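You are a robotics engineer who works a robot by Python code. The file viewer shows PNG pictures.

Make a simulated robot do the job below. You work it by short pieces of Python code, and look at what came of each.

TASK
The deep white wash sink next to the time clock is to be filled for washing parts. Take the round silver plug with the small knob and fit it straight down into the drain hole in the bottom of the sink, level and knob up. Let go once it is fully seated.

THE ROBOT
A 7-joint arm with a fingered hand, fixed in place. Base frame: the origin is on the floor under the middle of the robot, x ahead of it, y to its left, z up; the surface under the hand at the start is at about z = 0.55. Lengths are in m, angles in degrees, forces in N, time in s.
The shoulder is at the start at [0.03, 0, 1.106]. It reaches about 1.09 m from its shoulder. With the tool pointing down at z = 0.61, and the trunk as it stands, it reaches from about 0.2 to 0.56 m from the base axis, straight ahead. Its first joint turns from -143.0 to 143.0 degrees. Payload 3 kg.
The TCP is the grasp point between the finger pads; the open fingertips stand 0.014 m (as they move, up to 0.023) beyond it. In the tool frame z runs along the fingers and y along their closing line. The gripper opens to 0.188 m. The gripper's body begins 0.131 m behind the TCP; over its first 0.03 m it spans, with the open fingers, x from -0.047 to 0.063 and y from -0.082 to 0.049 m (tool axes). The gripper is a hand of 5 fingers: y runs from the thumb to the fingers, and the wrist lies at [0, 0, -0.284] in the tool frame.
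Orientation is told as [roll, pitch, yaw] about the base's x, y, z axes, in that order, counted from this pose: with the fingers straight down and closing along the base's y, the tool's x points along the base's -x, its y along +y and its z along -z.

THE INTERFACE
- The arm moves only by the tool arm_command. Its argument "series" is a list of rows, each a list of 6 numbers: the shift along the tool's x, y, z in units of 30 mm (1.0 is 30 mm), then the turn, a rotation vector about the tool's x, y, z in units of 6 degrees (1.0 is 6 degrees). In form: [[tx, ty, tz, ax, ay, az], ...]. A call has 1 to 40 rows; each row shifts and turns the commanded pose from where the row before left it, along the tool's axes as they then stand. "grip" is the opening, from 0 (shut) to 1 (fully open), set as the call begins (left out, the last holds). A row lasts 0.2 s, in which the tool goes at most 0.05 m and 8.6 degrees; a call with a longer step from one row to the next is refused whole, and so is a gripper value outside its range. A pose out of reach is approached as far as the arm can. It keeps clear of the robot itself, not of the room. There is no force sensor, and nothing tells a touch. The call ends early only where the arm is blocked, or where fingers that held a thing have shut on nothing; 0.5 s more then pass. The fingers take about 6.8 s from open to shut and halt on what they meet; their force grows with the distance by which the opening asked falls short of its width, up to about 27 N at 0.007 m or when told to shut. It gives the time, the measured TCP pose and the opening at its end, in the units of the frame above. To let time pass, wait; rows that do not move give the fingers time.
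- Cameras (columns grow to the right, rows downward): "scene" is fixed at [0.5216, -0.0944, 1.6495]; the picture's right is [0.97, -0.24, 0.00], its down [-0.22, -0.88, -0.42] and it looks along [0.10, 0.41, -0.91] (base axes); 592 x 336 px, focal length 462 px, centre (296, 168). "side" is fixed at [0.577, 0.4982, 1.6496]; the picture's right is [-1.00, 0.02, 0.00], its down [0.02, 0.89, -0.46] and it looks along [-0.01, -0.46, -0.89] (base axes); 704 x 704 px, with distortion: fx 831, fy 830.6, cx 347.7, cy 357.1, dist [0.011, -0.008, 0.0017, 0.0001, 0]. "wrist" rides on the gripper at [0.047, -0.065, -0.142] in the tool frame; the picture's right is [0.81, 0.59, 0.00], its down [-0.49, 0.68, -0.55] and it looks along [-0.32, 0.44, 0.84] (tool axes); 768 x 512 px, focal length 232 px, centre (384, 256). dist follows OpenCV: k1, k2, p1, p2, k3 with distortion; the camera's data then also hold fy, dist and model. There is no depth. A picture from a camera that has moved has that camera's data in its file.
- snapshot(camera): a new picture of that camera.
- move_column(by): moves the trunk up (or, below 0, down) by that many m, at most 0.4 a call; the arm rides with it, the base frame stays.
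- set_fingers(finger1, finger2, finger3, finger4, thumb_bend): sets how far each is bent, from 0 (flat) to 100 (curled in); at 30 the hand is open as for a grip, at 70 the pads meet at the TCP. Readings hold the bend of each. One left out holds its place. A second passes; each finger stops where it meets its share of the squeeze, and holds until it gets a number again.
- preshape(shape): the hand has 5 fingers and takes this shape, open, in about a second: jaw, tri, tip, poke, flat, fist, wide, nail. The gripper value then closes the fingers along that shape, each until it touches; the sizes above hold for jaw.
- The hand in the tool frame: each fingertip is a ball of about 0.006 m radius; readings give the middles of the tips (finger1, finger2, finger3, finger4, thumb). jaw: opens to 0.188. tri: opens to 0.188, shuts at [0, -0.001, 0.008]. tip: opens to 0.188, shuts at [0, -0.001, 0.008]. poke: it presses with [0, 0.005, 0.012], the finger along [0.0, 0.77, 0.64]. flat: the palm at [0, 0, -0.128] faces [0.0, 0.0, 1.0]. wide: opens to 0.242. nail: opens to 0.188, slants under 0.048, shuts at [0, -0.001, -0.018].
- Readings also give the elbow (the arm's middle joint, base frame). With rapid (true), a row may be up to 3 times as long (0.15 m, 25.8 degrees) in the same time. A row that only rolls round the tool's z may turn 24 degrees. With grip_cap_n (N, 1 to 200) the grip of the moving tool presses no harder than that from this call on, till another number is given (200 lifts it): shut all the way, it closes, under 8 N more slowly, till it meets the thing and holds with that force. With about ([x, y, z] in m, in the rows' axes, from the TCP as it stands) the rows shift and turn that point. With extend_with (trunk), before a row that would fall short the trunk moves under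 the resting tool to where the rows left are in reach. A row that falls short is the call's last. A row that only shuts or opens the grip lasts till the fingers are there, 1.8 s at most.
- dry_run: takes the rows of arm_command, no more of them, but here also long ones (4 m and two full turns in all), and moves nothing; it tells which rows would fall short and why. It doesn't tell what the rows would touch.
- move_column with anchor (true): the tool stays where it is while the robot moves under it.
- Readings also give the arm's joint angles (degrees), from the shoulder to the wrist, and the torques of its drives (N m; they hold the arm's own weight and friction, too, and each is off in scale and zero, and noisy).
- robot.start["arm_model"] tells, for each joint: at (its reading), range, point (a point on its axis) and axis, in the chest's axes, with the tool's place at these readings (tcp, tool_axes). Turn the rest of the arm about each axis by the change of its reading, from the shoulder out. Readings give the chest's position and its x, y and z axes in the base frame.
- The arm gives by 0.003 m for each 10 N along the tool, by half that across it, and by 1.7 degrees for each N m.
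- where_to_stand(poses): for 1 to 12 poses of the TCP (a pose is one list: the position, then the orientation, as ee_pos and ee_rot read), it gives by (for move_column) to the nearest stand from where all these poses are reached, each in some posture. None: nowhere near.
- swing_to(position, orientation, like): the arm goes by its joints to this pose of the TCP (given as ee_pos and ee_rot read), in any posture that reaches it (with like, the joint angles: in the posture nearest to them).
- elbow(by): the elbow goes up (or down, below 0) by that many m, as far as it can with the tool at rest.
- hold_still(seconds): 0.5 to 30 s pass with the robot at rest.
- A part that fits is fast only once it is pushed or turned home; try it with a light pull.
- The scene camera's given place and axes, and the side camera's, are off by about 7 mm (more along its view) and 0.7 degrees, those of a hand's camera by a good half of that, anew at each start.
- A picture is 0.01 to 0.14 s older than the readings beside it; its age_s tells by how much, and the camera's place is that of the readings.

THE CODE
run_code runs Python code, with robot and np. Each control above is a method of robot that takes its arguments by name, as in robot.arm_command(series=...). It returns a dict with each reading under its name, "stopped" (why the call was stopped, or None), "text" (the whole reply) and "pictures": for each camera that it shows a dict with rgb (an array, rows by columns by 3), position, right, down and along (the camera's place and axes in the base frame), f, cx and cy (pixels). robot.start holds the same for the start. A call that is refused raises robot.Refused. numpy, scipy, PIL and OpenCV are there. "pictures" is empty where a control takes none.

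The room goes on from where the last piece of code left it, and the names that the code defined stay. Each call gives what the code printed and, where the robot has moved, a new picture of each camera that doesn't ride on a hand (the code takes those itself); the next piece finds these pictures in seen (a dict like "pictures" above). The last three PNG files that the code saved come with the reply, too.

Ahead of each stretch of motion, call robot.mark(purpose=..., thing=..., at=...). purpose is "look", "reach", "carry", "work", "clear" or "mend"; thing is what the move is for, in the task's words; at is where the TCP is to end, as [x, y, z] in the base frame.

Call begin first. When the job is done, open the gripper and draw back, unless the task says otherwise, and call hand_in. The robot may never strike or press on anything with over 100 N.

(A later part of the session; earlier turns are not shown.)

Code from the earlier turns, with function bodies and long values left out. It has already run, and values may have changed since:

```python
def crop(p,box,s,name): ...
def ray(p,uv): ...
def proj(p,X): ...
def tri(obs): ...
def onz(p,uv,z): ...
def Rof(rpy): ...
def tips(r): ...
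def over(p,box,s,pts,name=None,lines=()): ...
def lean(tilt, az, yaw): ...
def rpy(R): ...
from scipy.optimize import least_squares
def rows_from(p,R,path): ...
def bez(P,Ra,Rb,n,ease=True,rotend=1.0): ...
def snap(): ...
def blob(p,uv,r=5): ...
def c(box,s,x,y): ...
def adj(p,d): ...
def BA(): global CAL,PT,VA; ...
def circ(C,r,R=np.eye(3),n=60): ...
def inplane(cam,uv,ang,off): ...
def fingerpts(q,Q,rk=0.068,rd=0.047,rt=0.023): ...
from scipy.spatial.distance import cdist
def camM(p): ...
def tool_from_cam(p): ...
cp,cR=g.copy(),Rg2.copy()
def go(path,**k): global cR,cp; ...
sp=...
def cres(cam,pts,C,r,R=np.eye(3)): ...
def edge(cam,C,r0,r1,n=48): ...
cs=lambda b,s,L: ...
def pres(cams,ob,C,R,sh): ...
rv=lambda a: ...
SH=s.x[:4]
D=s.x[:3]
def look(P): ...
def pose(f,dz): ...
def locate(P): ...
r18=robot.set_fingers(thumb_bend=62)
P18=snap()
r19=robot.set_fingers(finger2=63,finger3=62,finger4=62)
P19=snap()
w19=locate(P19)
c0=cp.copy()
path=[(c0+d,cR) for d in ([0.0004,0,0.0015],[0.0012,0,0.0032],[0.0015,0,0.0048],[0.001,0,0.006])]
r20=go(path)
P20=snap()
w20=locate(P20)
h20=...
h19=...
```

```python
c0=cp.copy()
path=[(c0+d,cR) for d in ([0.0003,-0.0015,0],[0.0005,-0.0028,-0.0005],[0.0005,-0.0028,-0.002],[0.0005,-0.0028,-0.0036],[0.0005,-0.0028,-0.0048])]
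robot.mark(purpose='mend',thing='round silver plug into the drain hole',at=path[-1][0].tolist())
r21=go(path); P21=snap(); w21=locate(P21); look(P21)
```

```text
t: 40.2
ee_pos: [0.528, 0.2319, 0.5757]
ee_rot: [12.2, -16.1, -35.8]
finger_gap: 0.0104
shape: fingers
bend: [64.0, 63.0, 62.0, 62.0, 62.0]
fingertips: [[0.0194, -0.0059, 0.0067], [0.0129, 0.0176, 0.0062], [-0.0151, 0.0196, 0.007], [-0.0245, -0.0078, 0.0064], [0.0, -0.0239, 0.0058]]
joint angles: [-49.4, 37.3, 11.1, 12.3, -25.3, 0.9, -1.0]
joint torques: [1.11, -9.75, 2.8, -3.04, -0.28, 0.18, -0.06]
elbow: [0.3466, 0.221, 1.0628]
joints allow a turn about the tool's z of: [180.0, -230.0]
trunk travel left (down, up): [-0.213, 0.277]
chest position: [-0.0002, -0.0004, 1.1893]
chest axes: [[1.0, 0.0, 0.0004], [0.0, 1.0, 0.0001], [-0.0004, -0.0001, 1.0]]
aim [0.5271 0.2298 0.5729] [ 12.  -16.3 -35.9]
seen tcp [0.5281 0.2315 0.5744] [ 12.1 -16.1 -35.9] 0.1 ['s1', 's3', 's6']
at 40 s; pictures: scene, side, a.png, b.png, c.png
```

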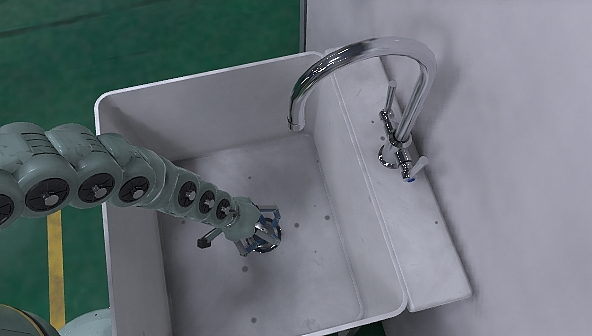

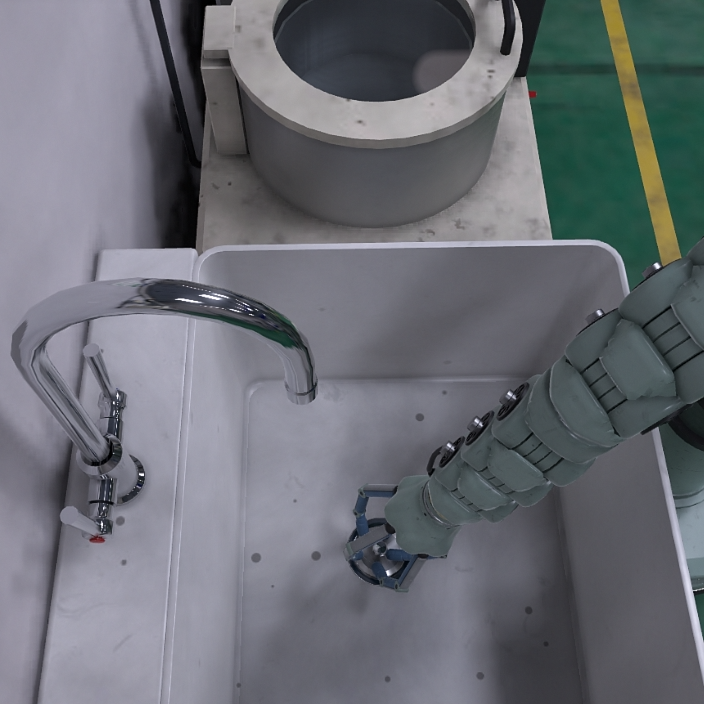

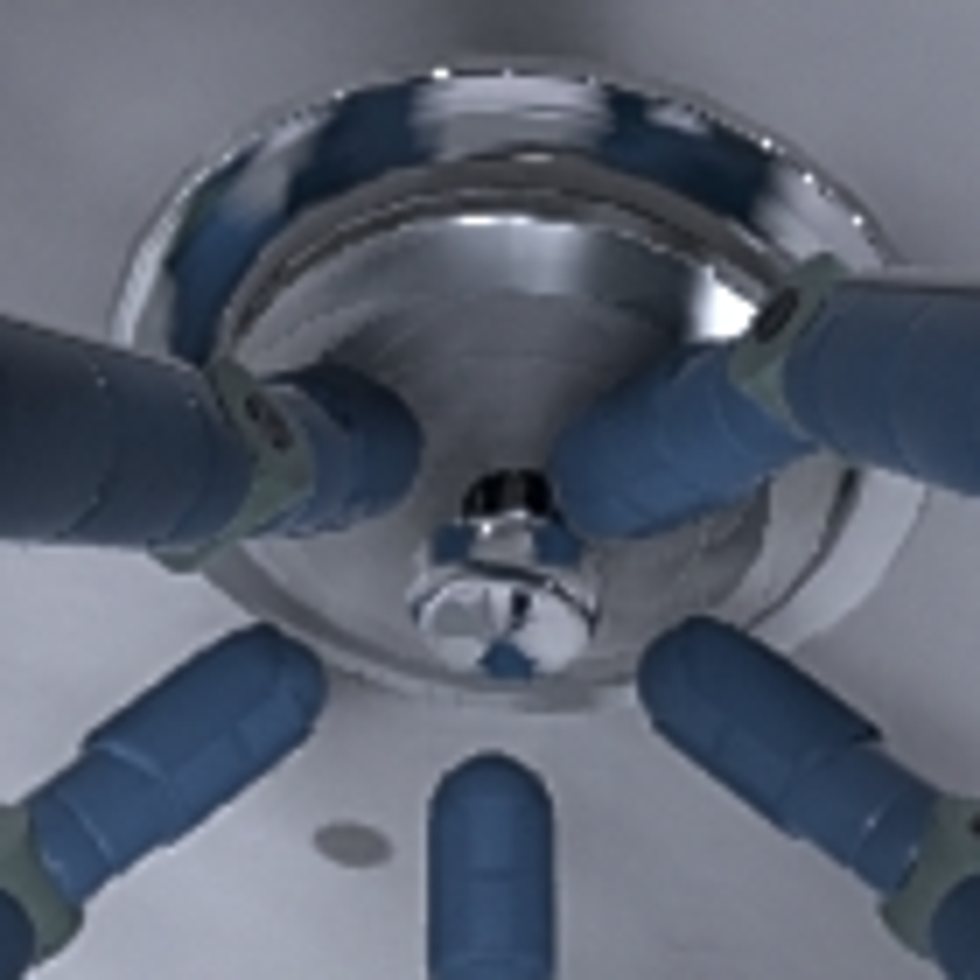

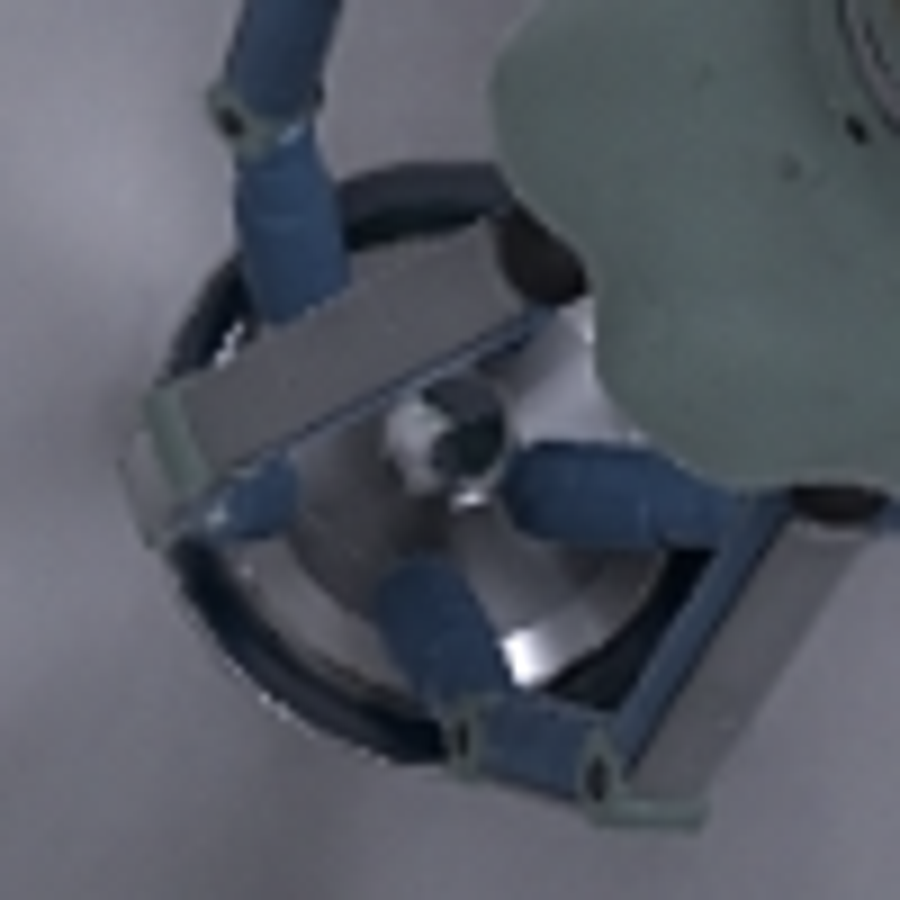

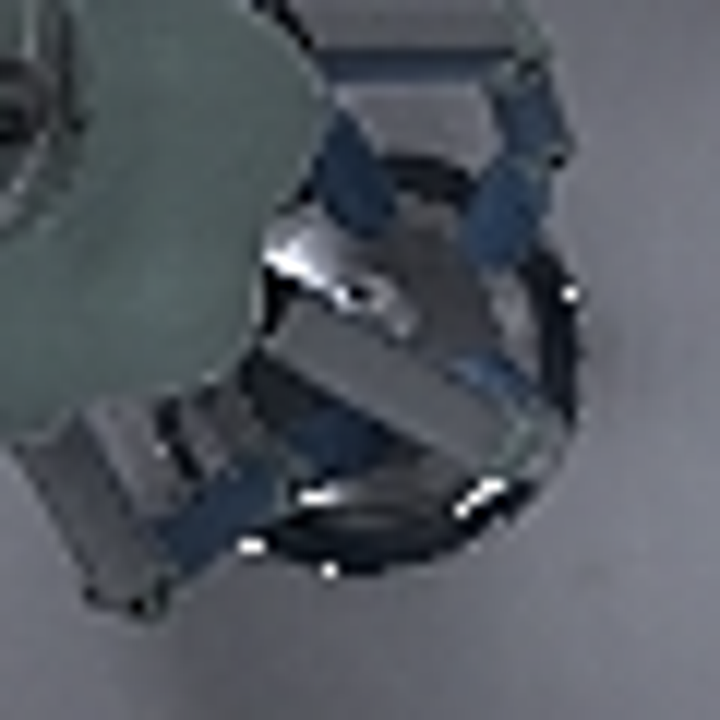

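```python
robot.mark(purpose='clear',thing='round silver plug',at=cp.tolist())
r22=robot.set_fingers(finger1=60); print(r22['text'])
P22=snap(); w22=locate(P22); look(P22)
```

```text
t: 41.5
ee_pos: [0.5288, 0.23, 0.5758]
ee_rot: [12.1, -16.3, -36.0]
finger_gap: 0.0136
shape: fingers
bend: [62.0, 63.0, 62.0, 62.0, 62.0]
fingertips: [[0.0244, -0.0084, 0.0043], [0.0129, 0.0176, 0.0062], [-0.0151, 0.0196, 0.007], [-0.0245, -0.0078, 0.0064], [-0.0005, -0.0234, 0.0068]]
joint angles: [-49.5, 37.3, 11.2, 12.3, -25.2, 0.9, -1.0]
joint torques: [-0.48, -6.37, -1.04, 1.47, -0.16, 0.2, -0.02]
elbow: [0.3452, 0.2202, 1.0634]
trunk travel left (down, up): [-0.213, 0.277]
chest position: [-0.0002, -0.0005, 1.1893]
chest axes: [[1.0, 0.0, 0.0003], [0.0, 1.0, 0.0002], [-0.0003, -0.0002, 1.0]]
seen tcp [0.5293 0.2304 0.5743] [ 12.1 -16.3 -36. ] 0.5 ['s1', 's3', 's6']
at 42 s; pictures: scene, side, a.png, b.png, c.png
```

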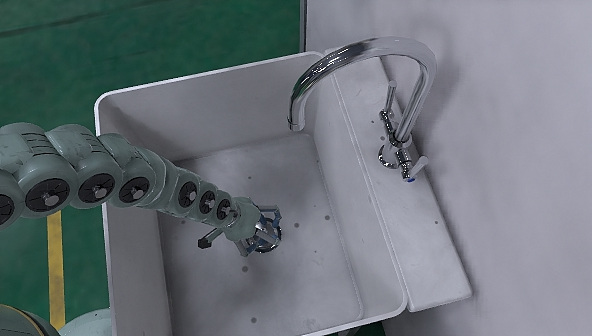

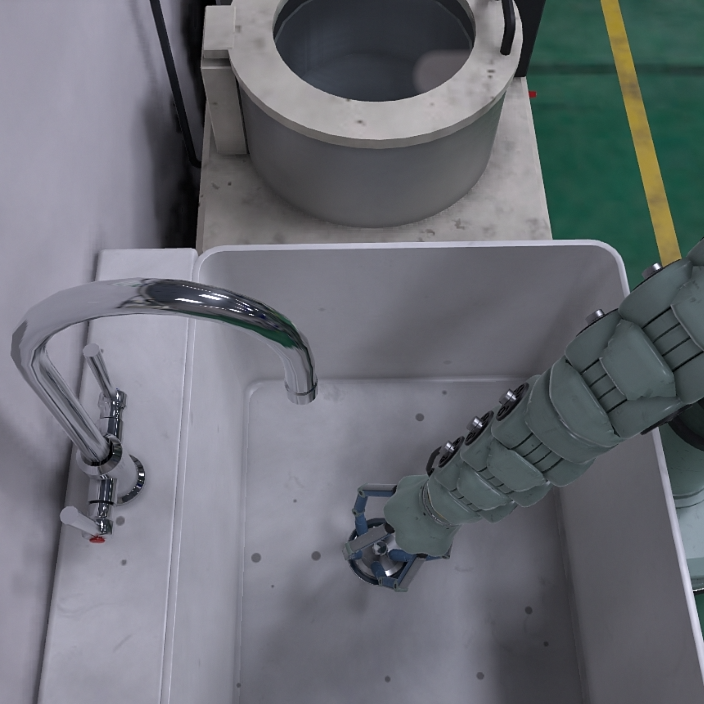

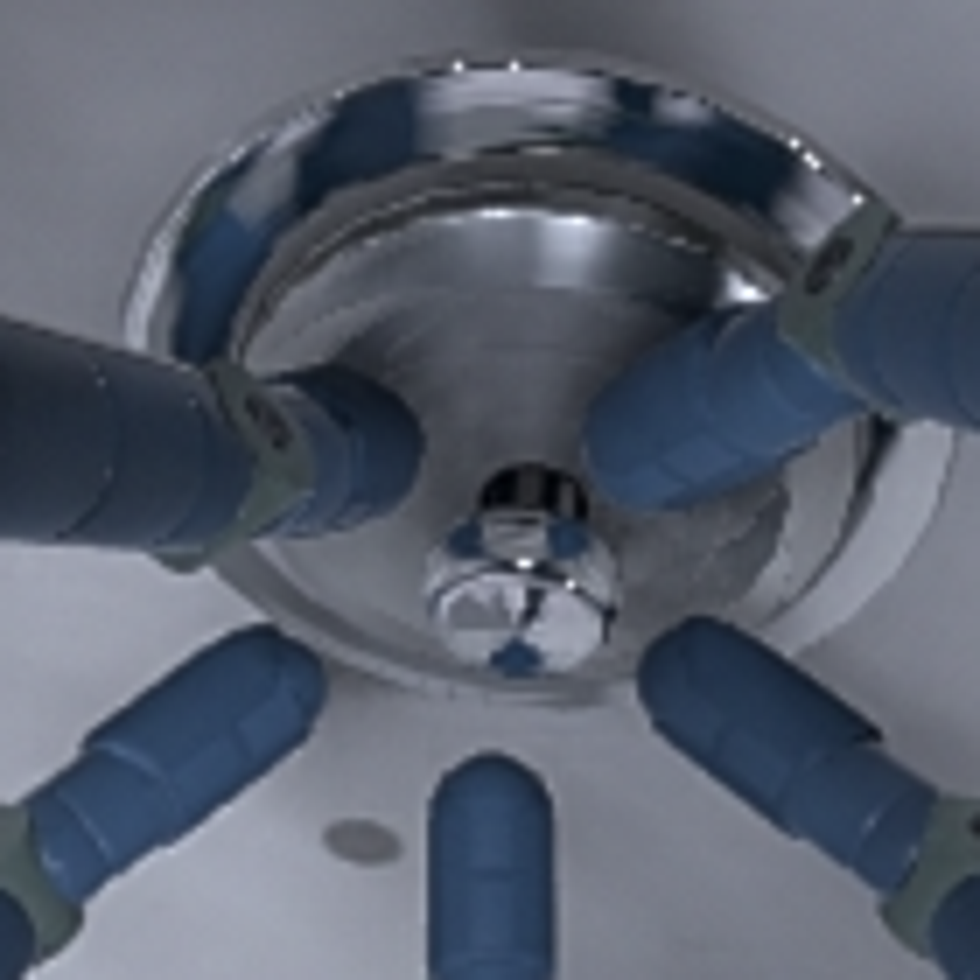

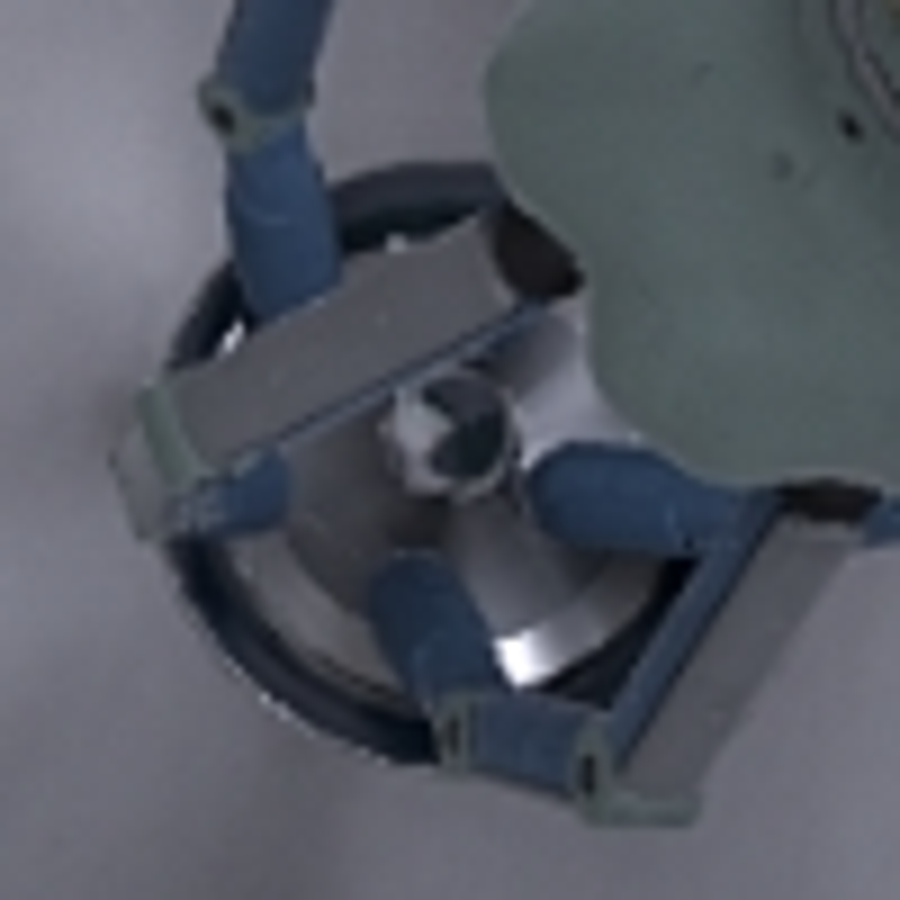

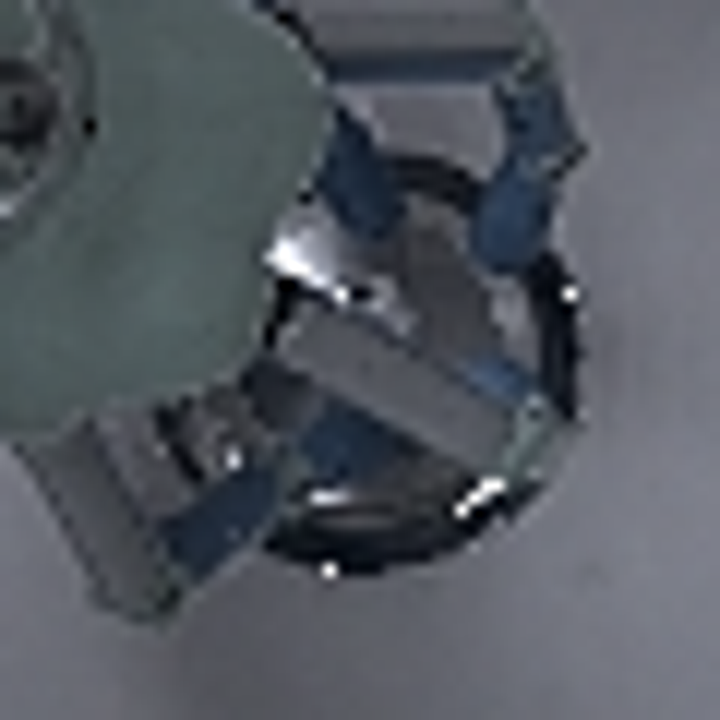

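```python
c0=cp.copy()
path=[(c0+d,cR) for d in ([0,0,0.002],[0,0,0.0045],[0,0,0.007],[-0.001,0,0.010],[-0.0025,0,0.014],[-0.004,0,0.020],[-0.005,0,0.028],[-0.006,0,0.036])]
robot.mark(purpose='clear',thing='round silver plug',at=path[-1][0].tolist())
r23=go(path); P23=snap(); w23=locate(P23); look(P23); over(P23['wrist'],(316,120,456,260),7,[],'a.png')
```

```text
t: 43.6
ee_pos: [0.5248, 0.2311, 0.61]
ee_rot: [12.5, -16.4, -35.9]
finger_gap: 0.0175
shape: fingers
bend: [60.0, 63.0, 62.0, 62.0, 61.0]
fingertips: [[0.0278, -0.0088, 0.0063], [0.0144, 0.0191, 0.0072], [-0.0151, 0.0196, 0.007], [-0.0239, -0.0081, 0.0068], [-0.0004, -0.025, 0.007]]
joint angles: [-55.7, 35.0, 16.1, 14.6, -27.3, 0.1, -3.0]
joint torques: [0.69, -14.12, 0.68, -2.56, -0.08, -0.14, -0.01]
elbow: [0.3424, 0.2211, 1.0994]
joints allow a turn about the tool's z of: [360.0, -260.0]
trunk travel left (down, up): [-0.213, 0.277]
chest position: [0.0002, -0.0003, 1.1893]
chest axes: [[1.0, 0.0, 0.0], [0.0, 1.0, 0.0], [0.0, 0.0, 1.0]]
aim [0.5211 0.2298 0.6089] [ 12.  -16.3 -35.9]
seen tcp [0.5248 0.2299 0.609 ] [ 12.3 -16.3 -36.1] 2.7 ['s1', 's3', 's5', 's6']
at 44 s; pictures: scene, side, b.png, c.png, a.png
```

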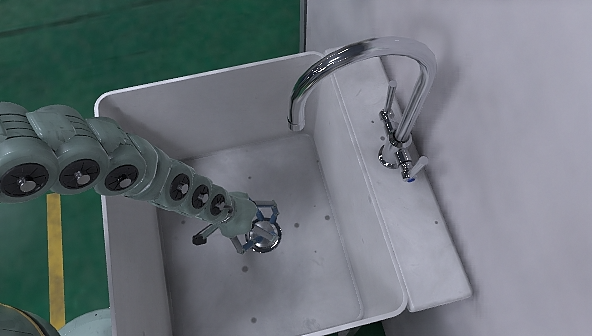

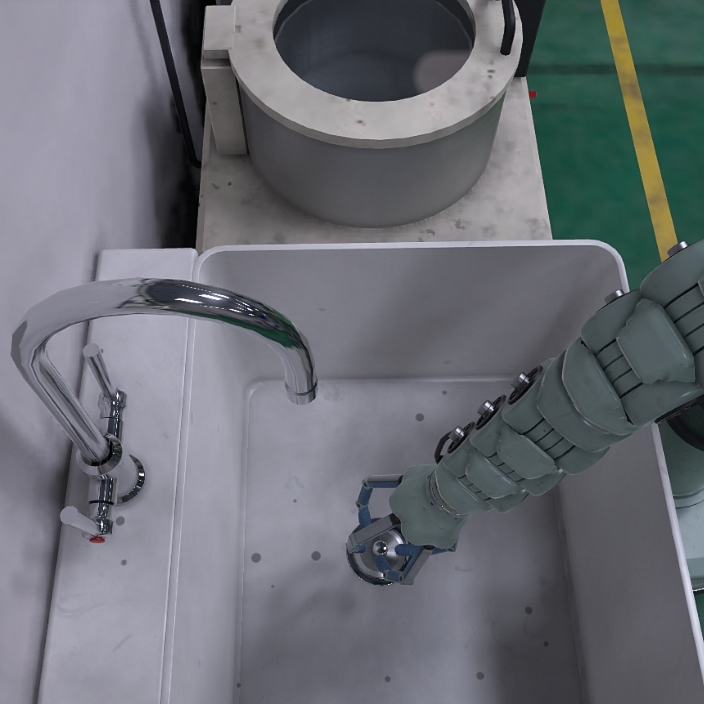

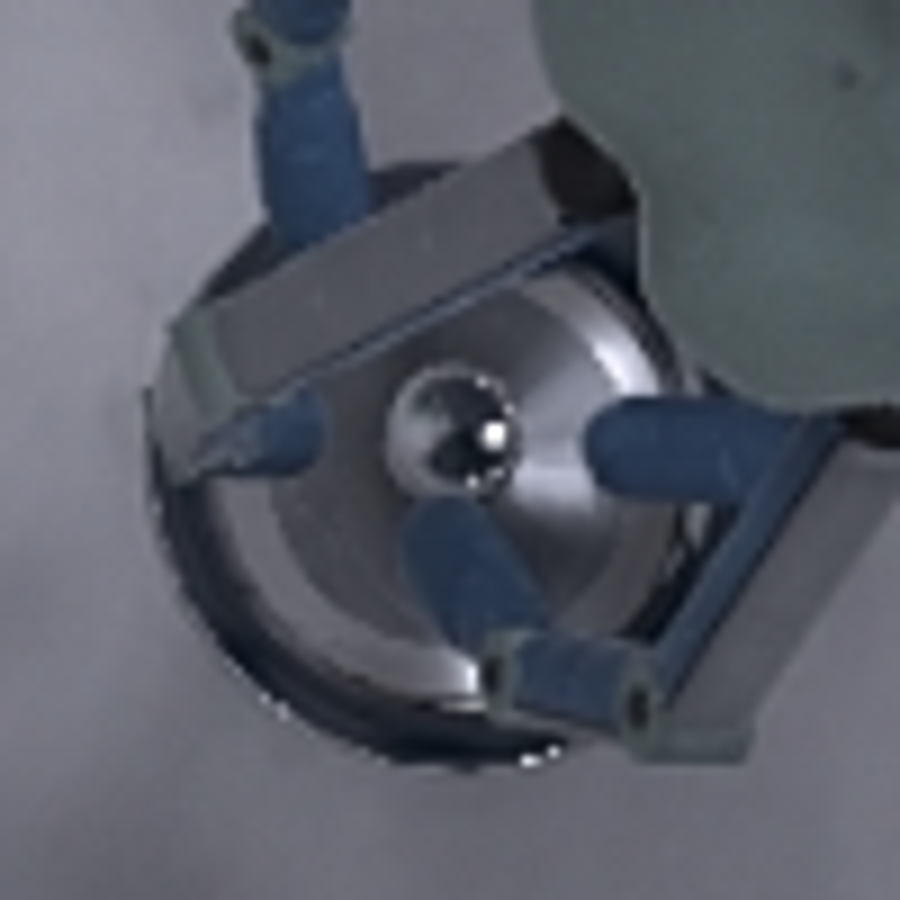

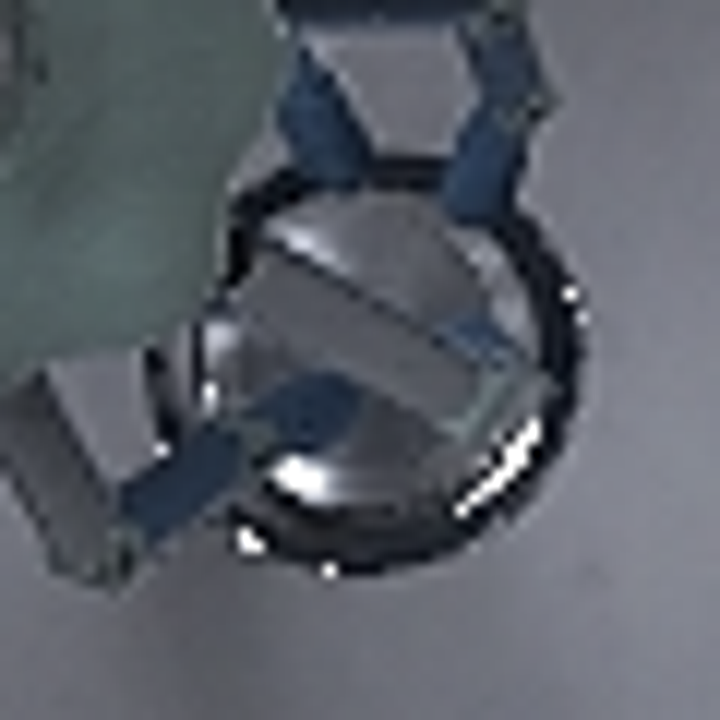

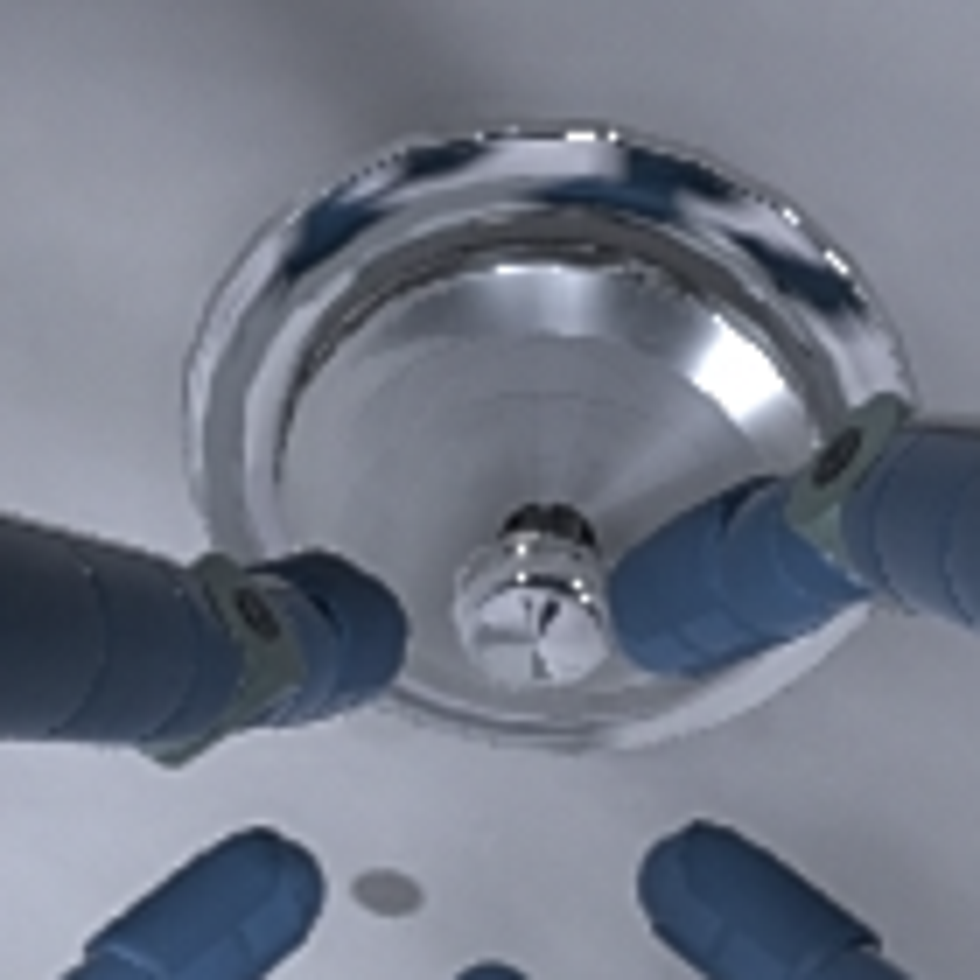

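```python
# average several still pictures for a cleaner view
def avg(cam,n=6):
    ps=[robot.snapshot(camera=cam)['pictures'][cam] for _ in range(n)]; p=dict(ps[-1]); p['rgb']=np.mean([q['rgb'] for q in ps],0).round().astype(np.uint8); return p
P23={k:avg(k) for k in ('wrist','side','scene')}; w23=locate(P23); VA['w23']=w23
h23={'rim':[('w23',cs((316,120),7,[(545,250),(430,273),(335,345),(285,460),(305,550),(670,275),(770,345),(815,440),(420,660),(540,703),(640,700)])),('sd',cs((330,500),9,[(220,490),(245,575),(305,650),(380,688),(450,697),(560,268),(630,322),(667,385),(675,520),(645,595)]))],
     'plat':[('w23',cs((316,120),7,[(545,333),(450,340),(640,350),(700,385),(750,445),(560,690)])),('sd',cs((330,500),9,[(268,485),(295,560),(350,618),(430,645),(530,300),(590,345),(620,390),(625,520),(598,580)]))],
     'knob':[('w23',c((316,120),7,536,635)),('sd',c((330,500),9,455,422))]}
s=least_squares(lambda x:pres(VA,h23,x[:3],rv(x[3:]),SH),[.52,.23,.552,0,0],loss='soft_l1',x_scale=.001)
C=s.x[:3]; R=rv(s.x[3:]); print(C.round(4),np.degrees(s.x[3:]).round(1),round(s.cost,1),'drain',D.round(4))
L=[circ(C,SH[0],R),circ(C+R[:,2]*SH[2],SH[1],R),circ(C+R[:,2]*SH[3],.0085,R),circ(D,.0455)]
over(w23,(336,130,456,240),9,[],'a.png',L); over(w23,(336,130,456,240),9,[],'b.png'); over(adj(P23['side'],CAL['side']),(330,500,430,600),9,[],'c.png',L)
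```

```text
seen tcp [0.5248 0.2299 0.609 ] [ 12.3 -16.3 -36.1] 2.7 ['s1', 's3', 's5', 's6']
[0.5254 0.2319 0.5498] [1.  1.5] 12.9 drain [0.5245 0.2305 0.5481]
at 44 s; pictures: a.png, b.png, c.png
```

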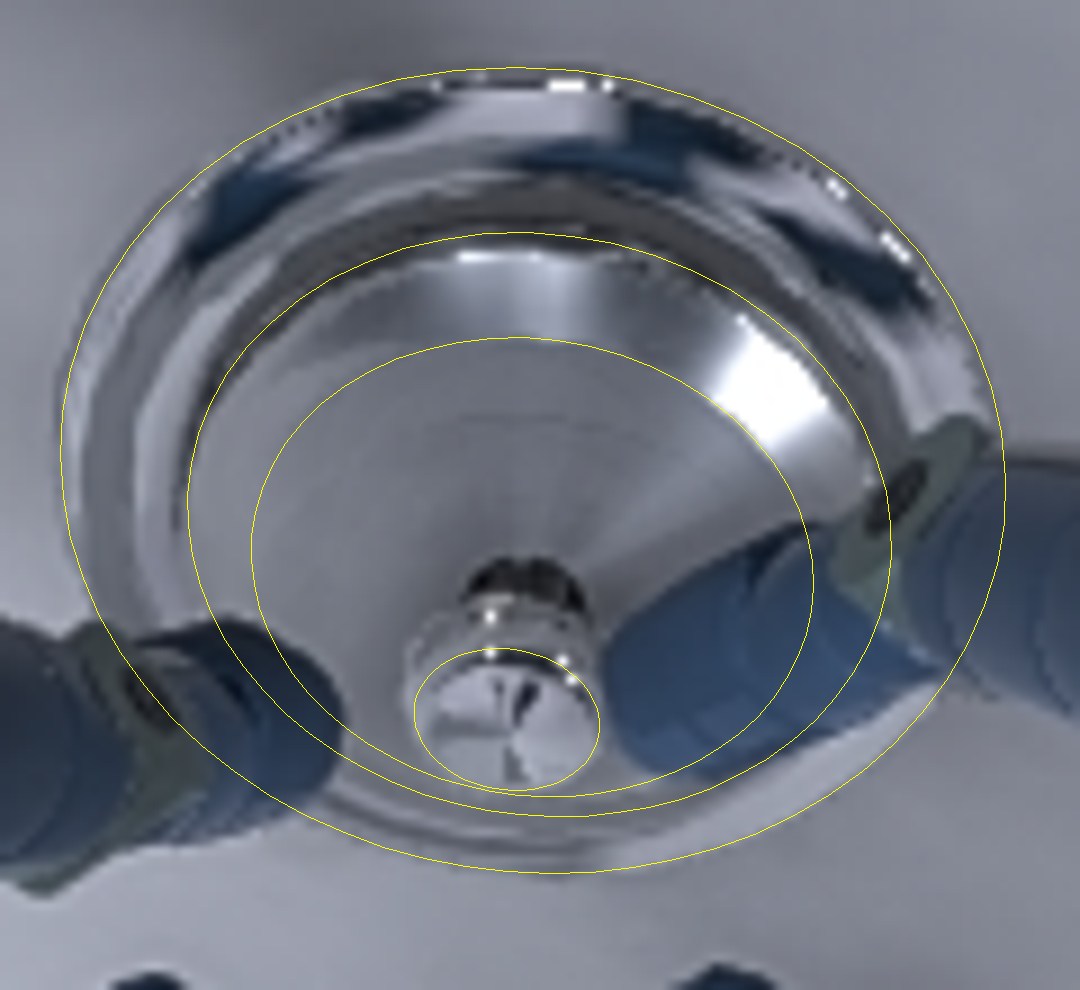

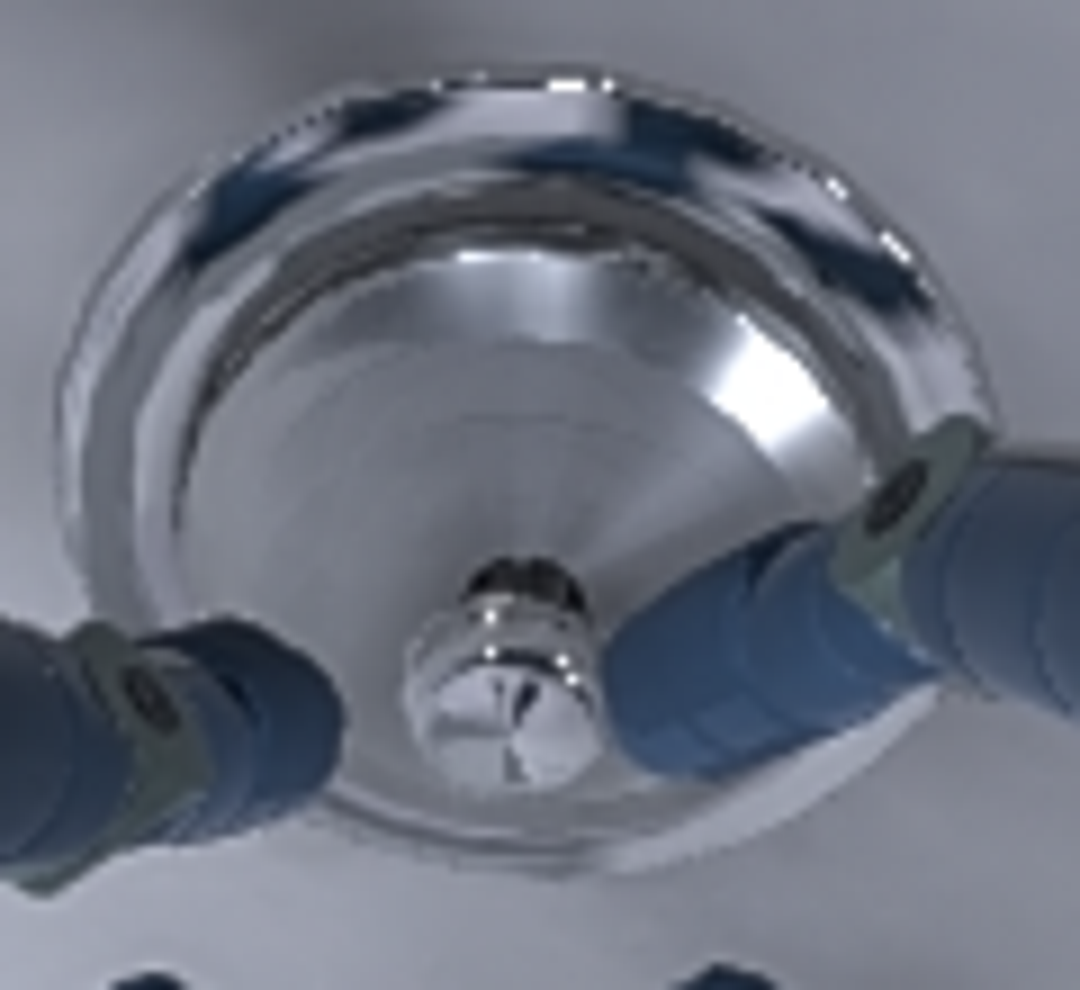

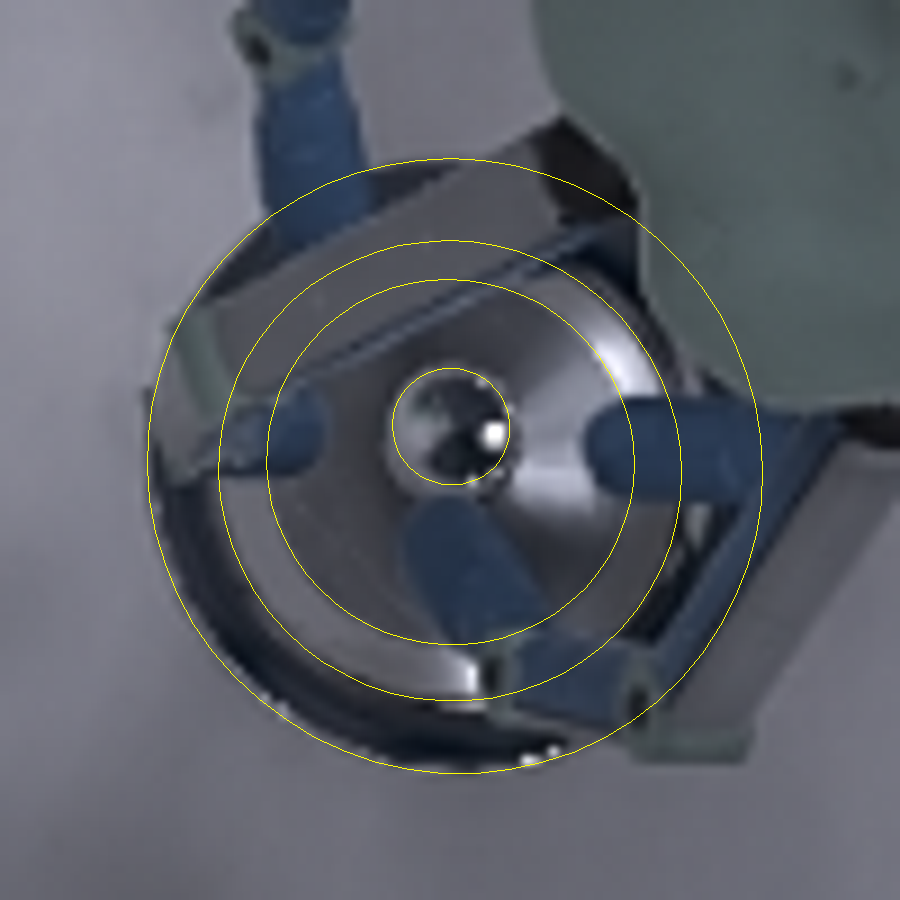

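```python
end=np.array([0.44,0.21,0.95]); Re=lean(6,190,-35)
path=bez([cp,cp+[-0.01,0,0.12],(0.46,0.215,0.84),end],cR,Re,16)
d=robot.dry_run(series=rows_from(cp,cR,path)); print(d['text'][:200])
print(min(cdist([q-Q[:,2]*h for h in np.linspace(0,0.45,12)],sp).min() for q,Q in path))
if d['text'].startswith('every'):
    robot.mark(purpose='clear',thing='round silver plug',at=end.tolist())
    r24=go(path,grip=0.7)
    P24={k:avg(k) for k in ('wrist','side','scene')}
    over(P24['side'],(330,500,430,600),9,[],'b.png'); over(P24['scene'],(233,205,293,265),12,[],'c.png'); over(P24['wrist'],(0,0,768,512),1.5,[],'a.png')
```

```text
every row is in reach
fingertips at the last pose, as now bent (base frame): [[0.414, 0.22, 0.94], [0.441, 0.235, 0.943], [0.466, 0.219, 0.946], [0.457, 0.191, 0.944], [0.428, 0.191, 0.941]]
0.17304339853168
t: 47.5
ee_pos: [0.4415, 0.2128, 0.9497]
ee_rot: [4.6, -4.6, -35.1]
finger_gap: 0.1254
shape: jaw
bend: [42.0, 42.0, 42.0, 42.0, 44.0]
fingertips: [[0.0687, -0.0224, 0.0069], [0.0414, 0.0584, 0.0071], [-0.0425, 0.0578, 0.0085], [-0.069, -0.0222, 0.008], [-0.0001, -0.072, 0.008]]
joint angles: [-49.4, 11.0, 28.6, 24.7, -69.2, 16.2, 7.9]
joint torques: [0.38, -12.9, -4.55, -2.18, -0.39, -0.04, -0.09]
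elbow: [0.3281, 0.0795, 1.4108]
joints allow a turn about the tool's z of: [220.0, -180.0]
trunk travel left (down, up): [-0.213, 0.277]
chest position: [0.0, -0.0005, 1.189]
chest axes: [[1.0, 0.0, 0.0001], [0.0, 1.0, 0.0002], [-0.0001, -0.0002, 1.0]]
aim [0.44 0.21 0.95] [  4.3  -4.2 -35.2]
at 50 s; pictures: scene, side, b.png, c.png, a.png
```

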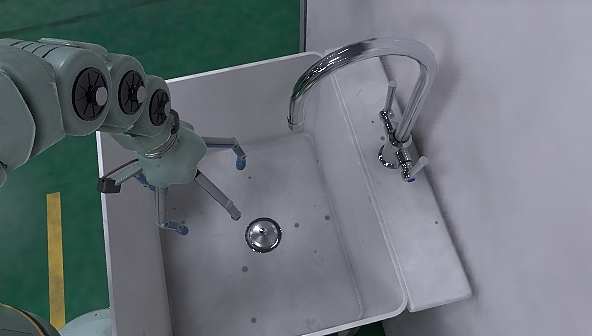

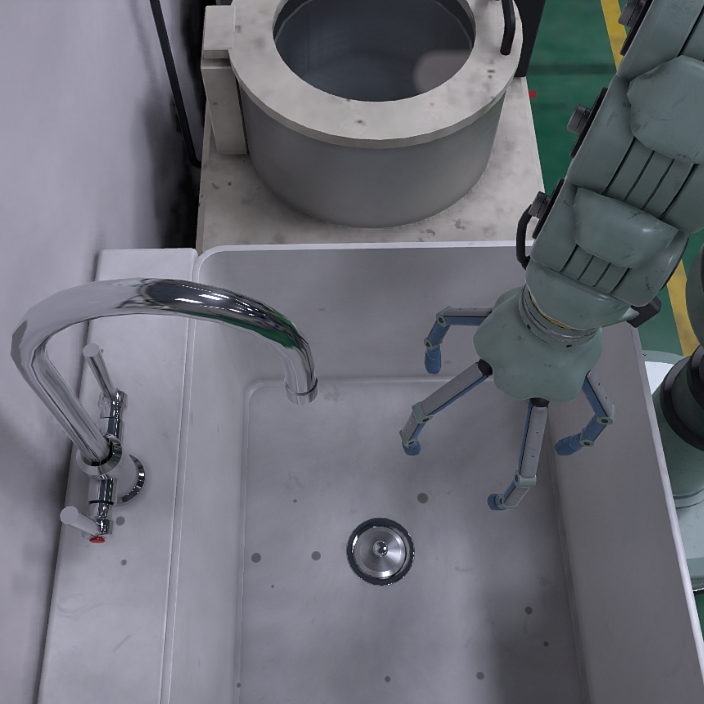

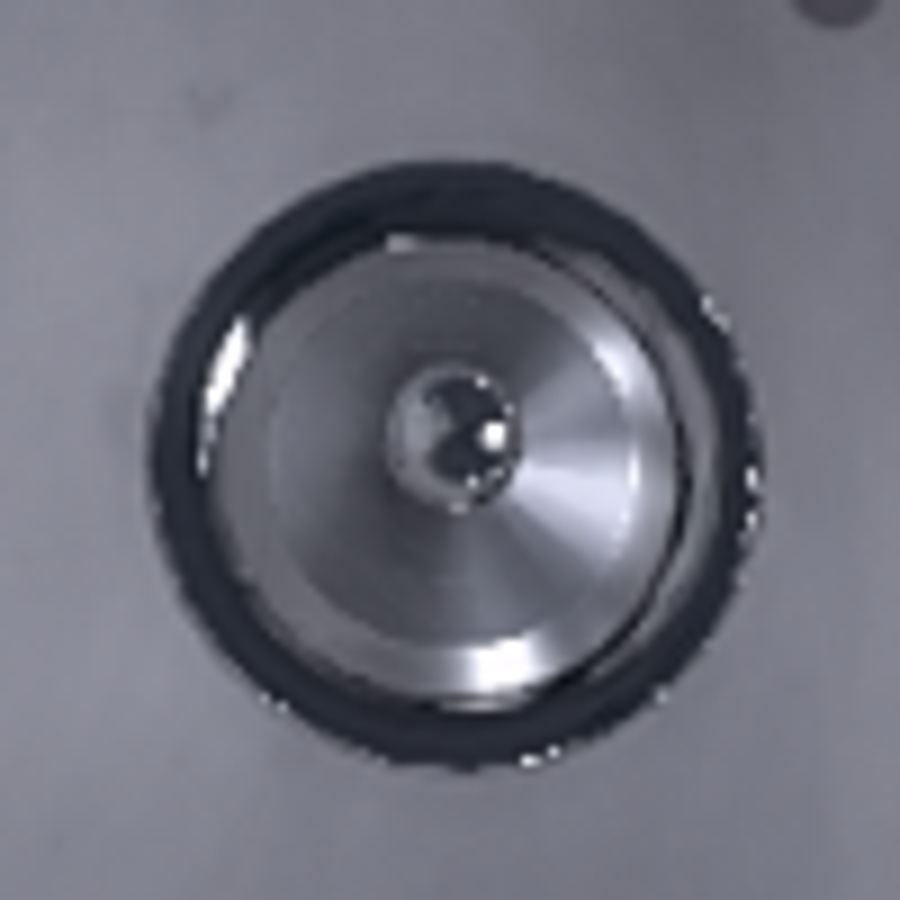

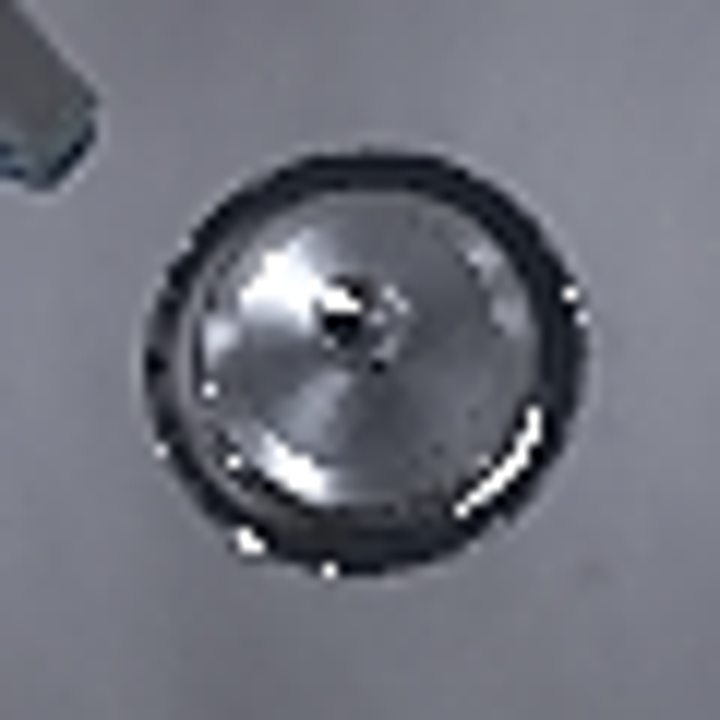

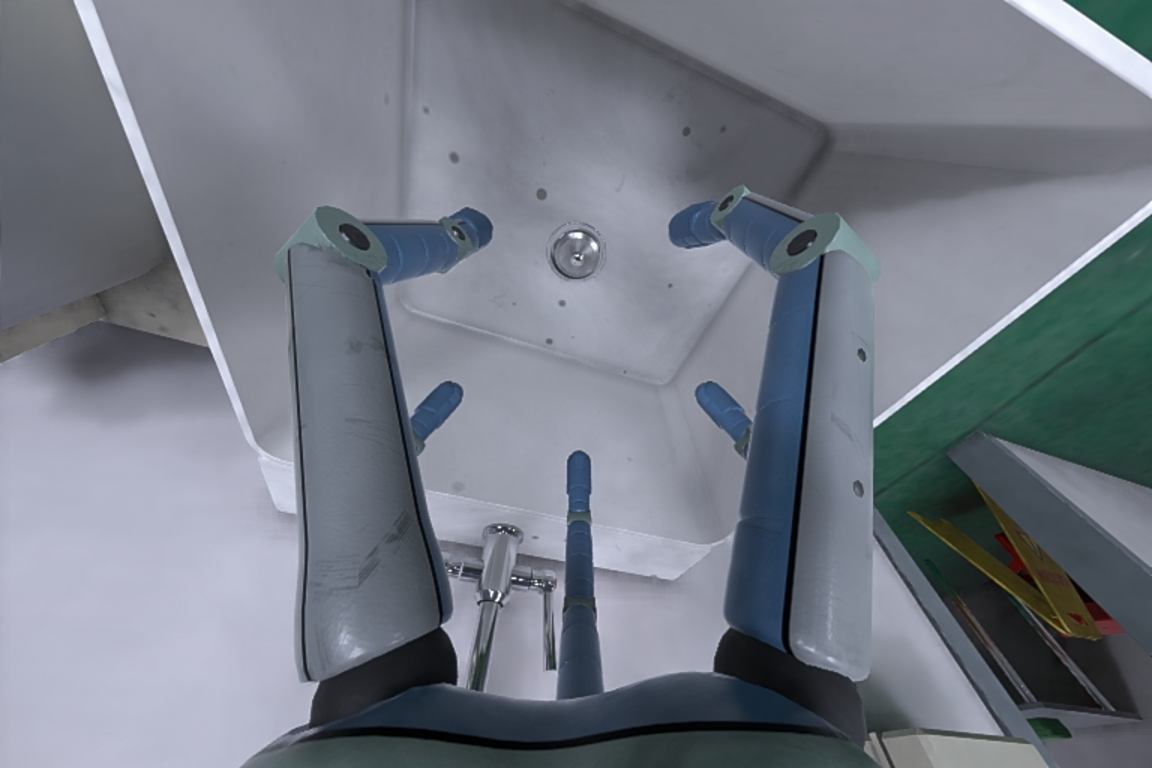

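Request:
hand_in()

```text
Handed in.
```

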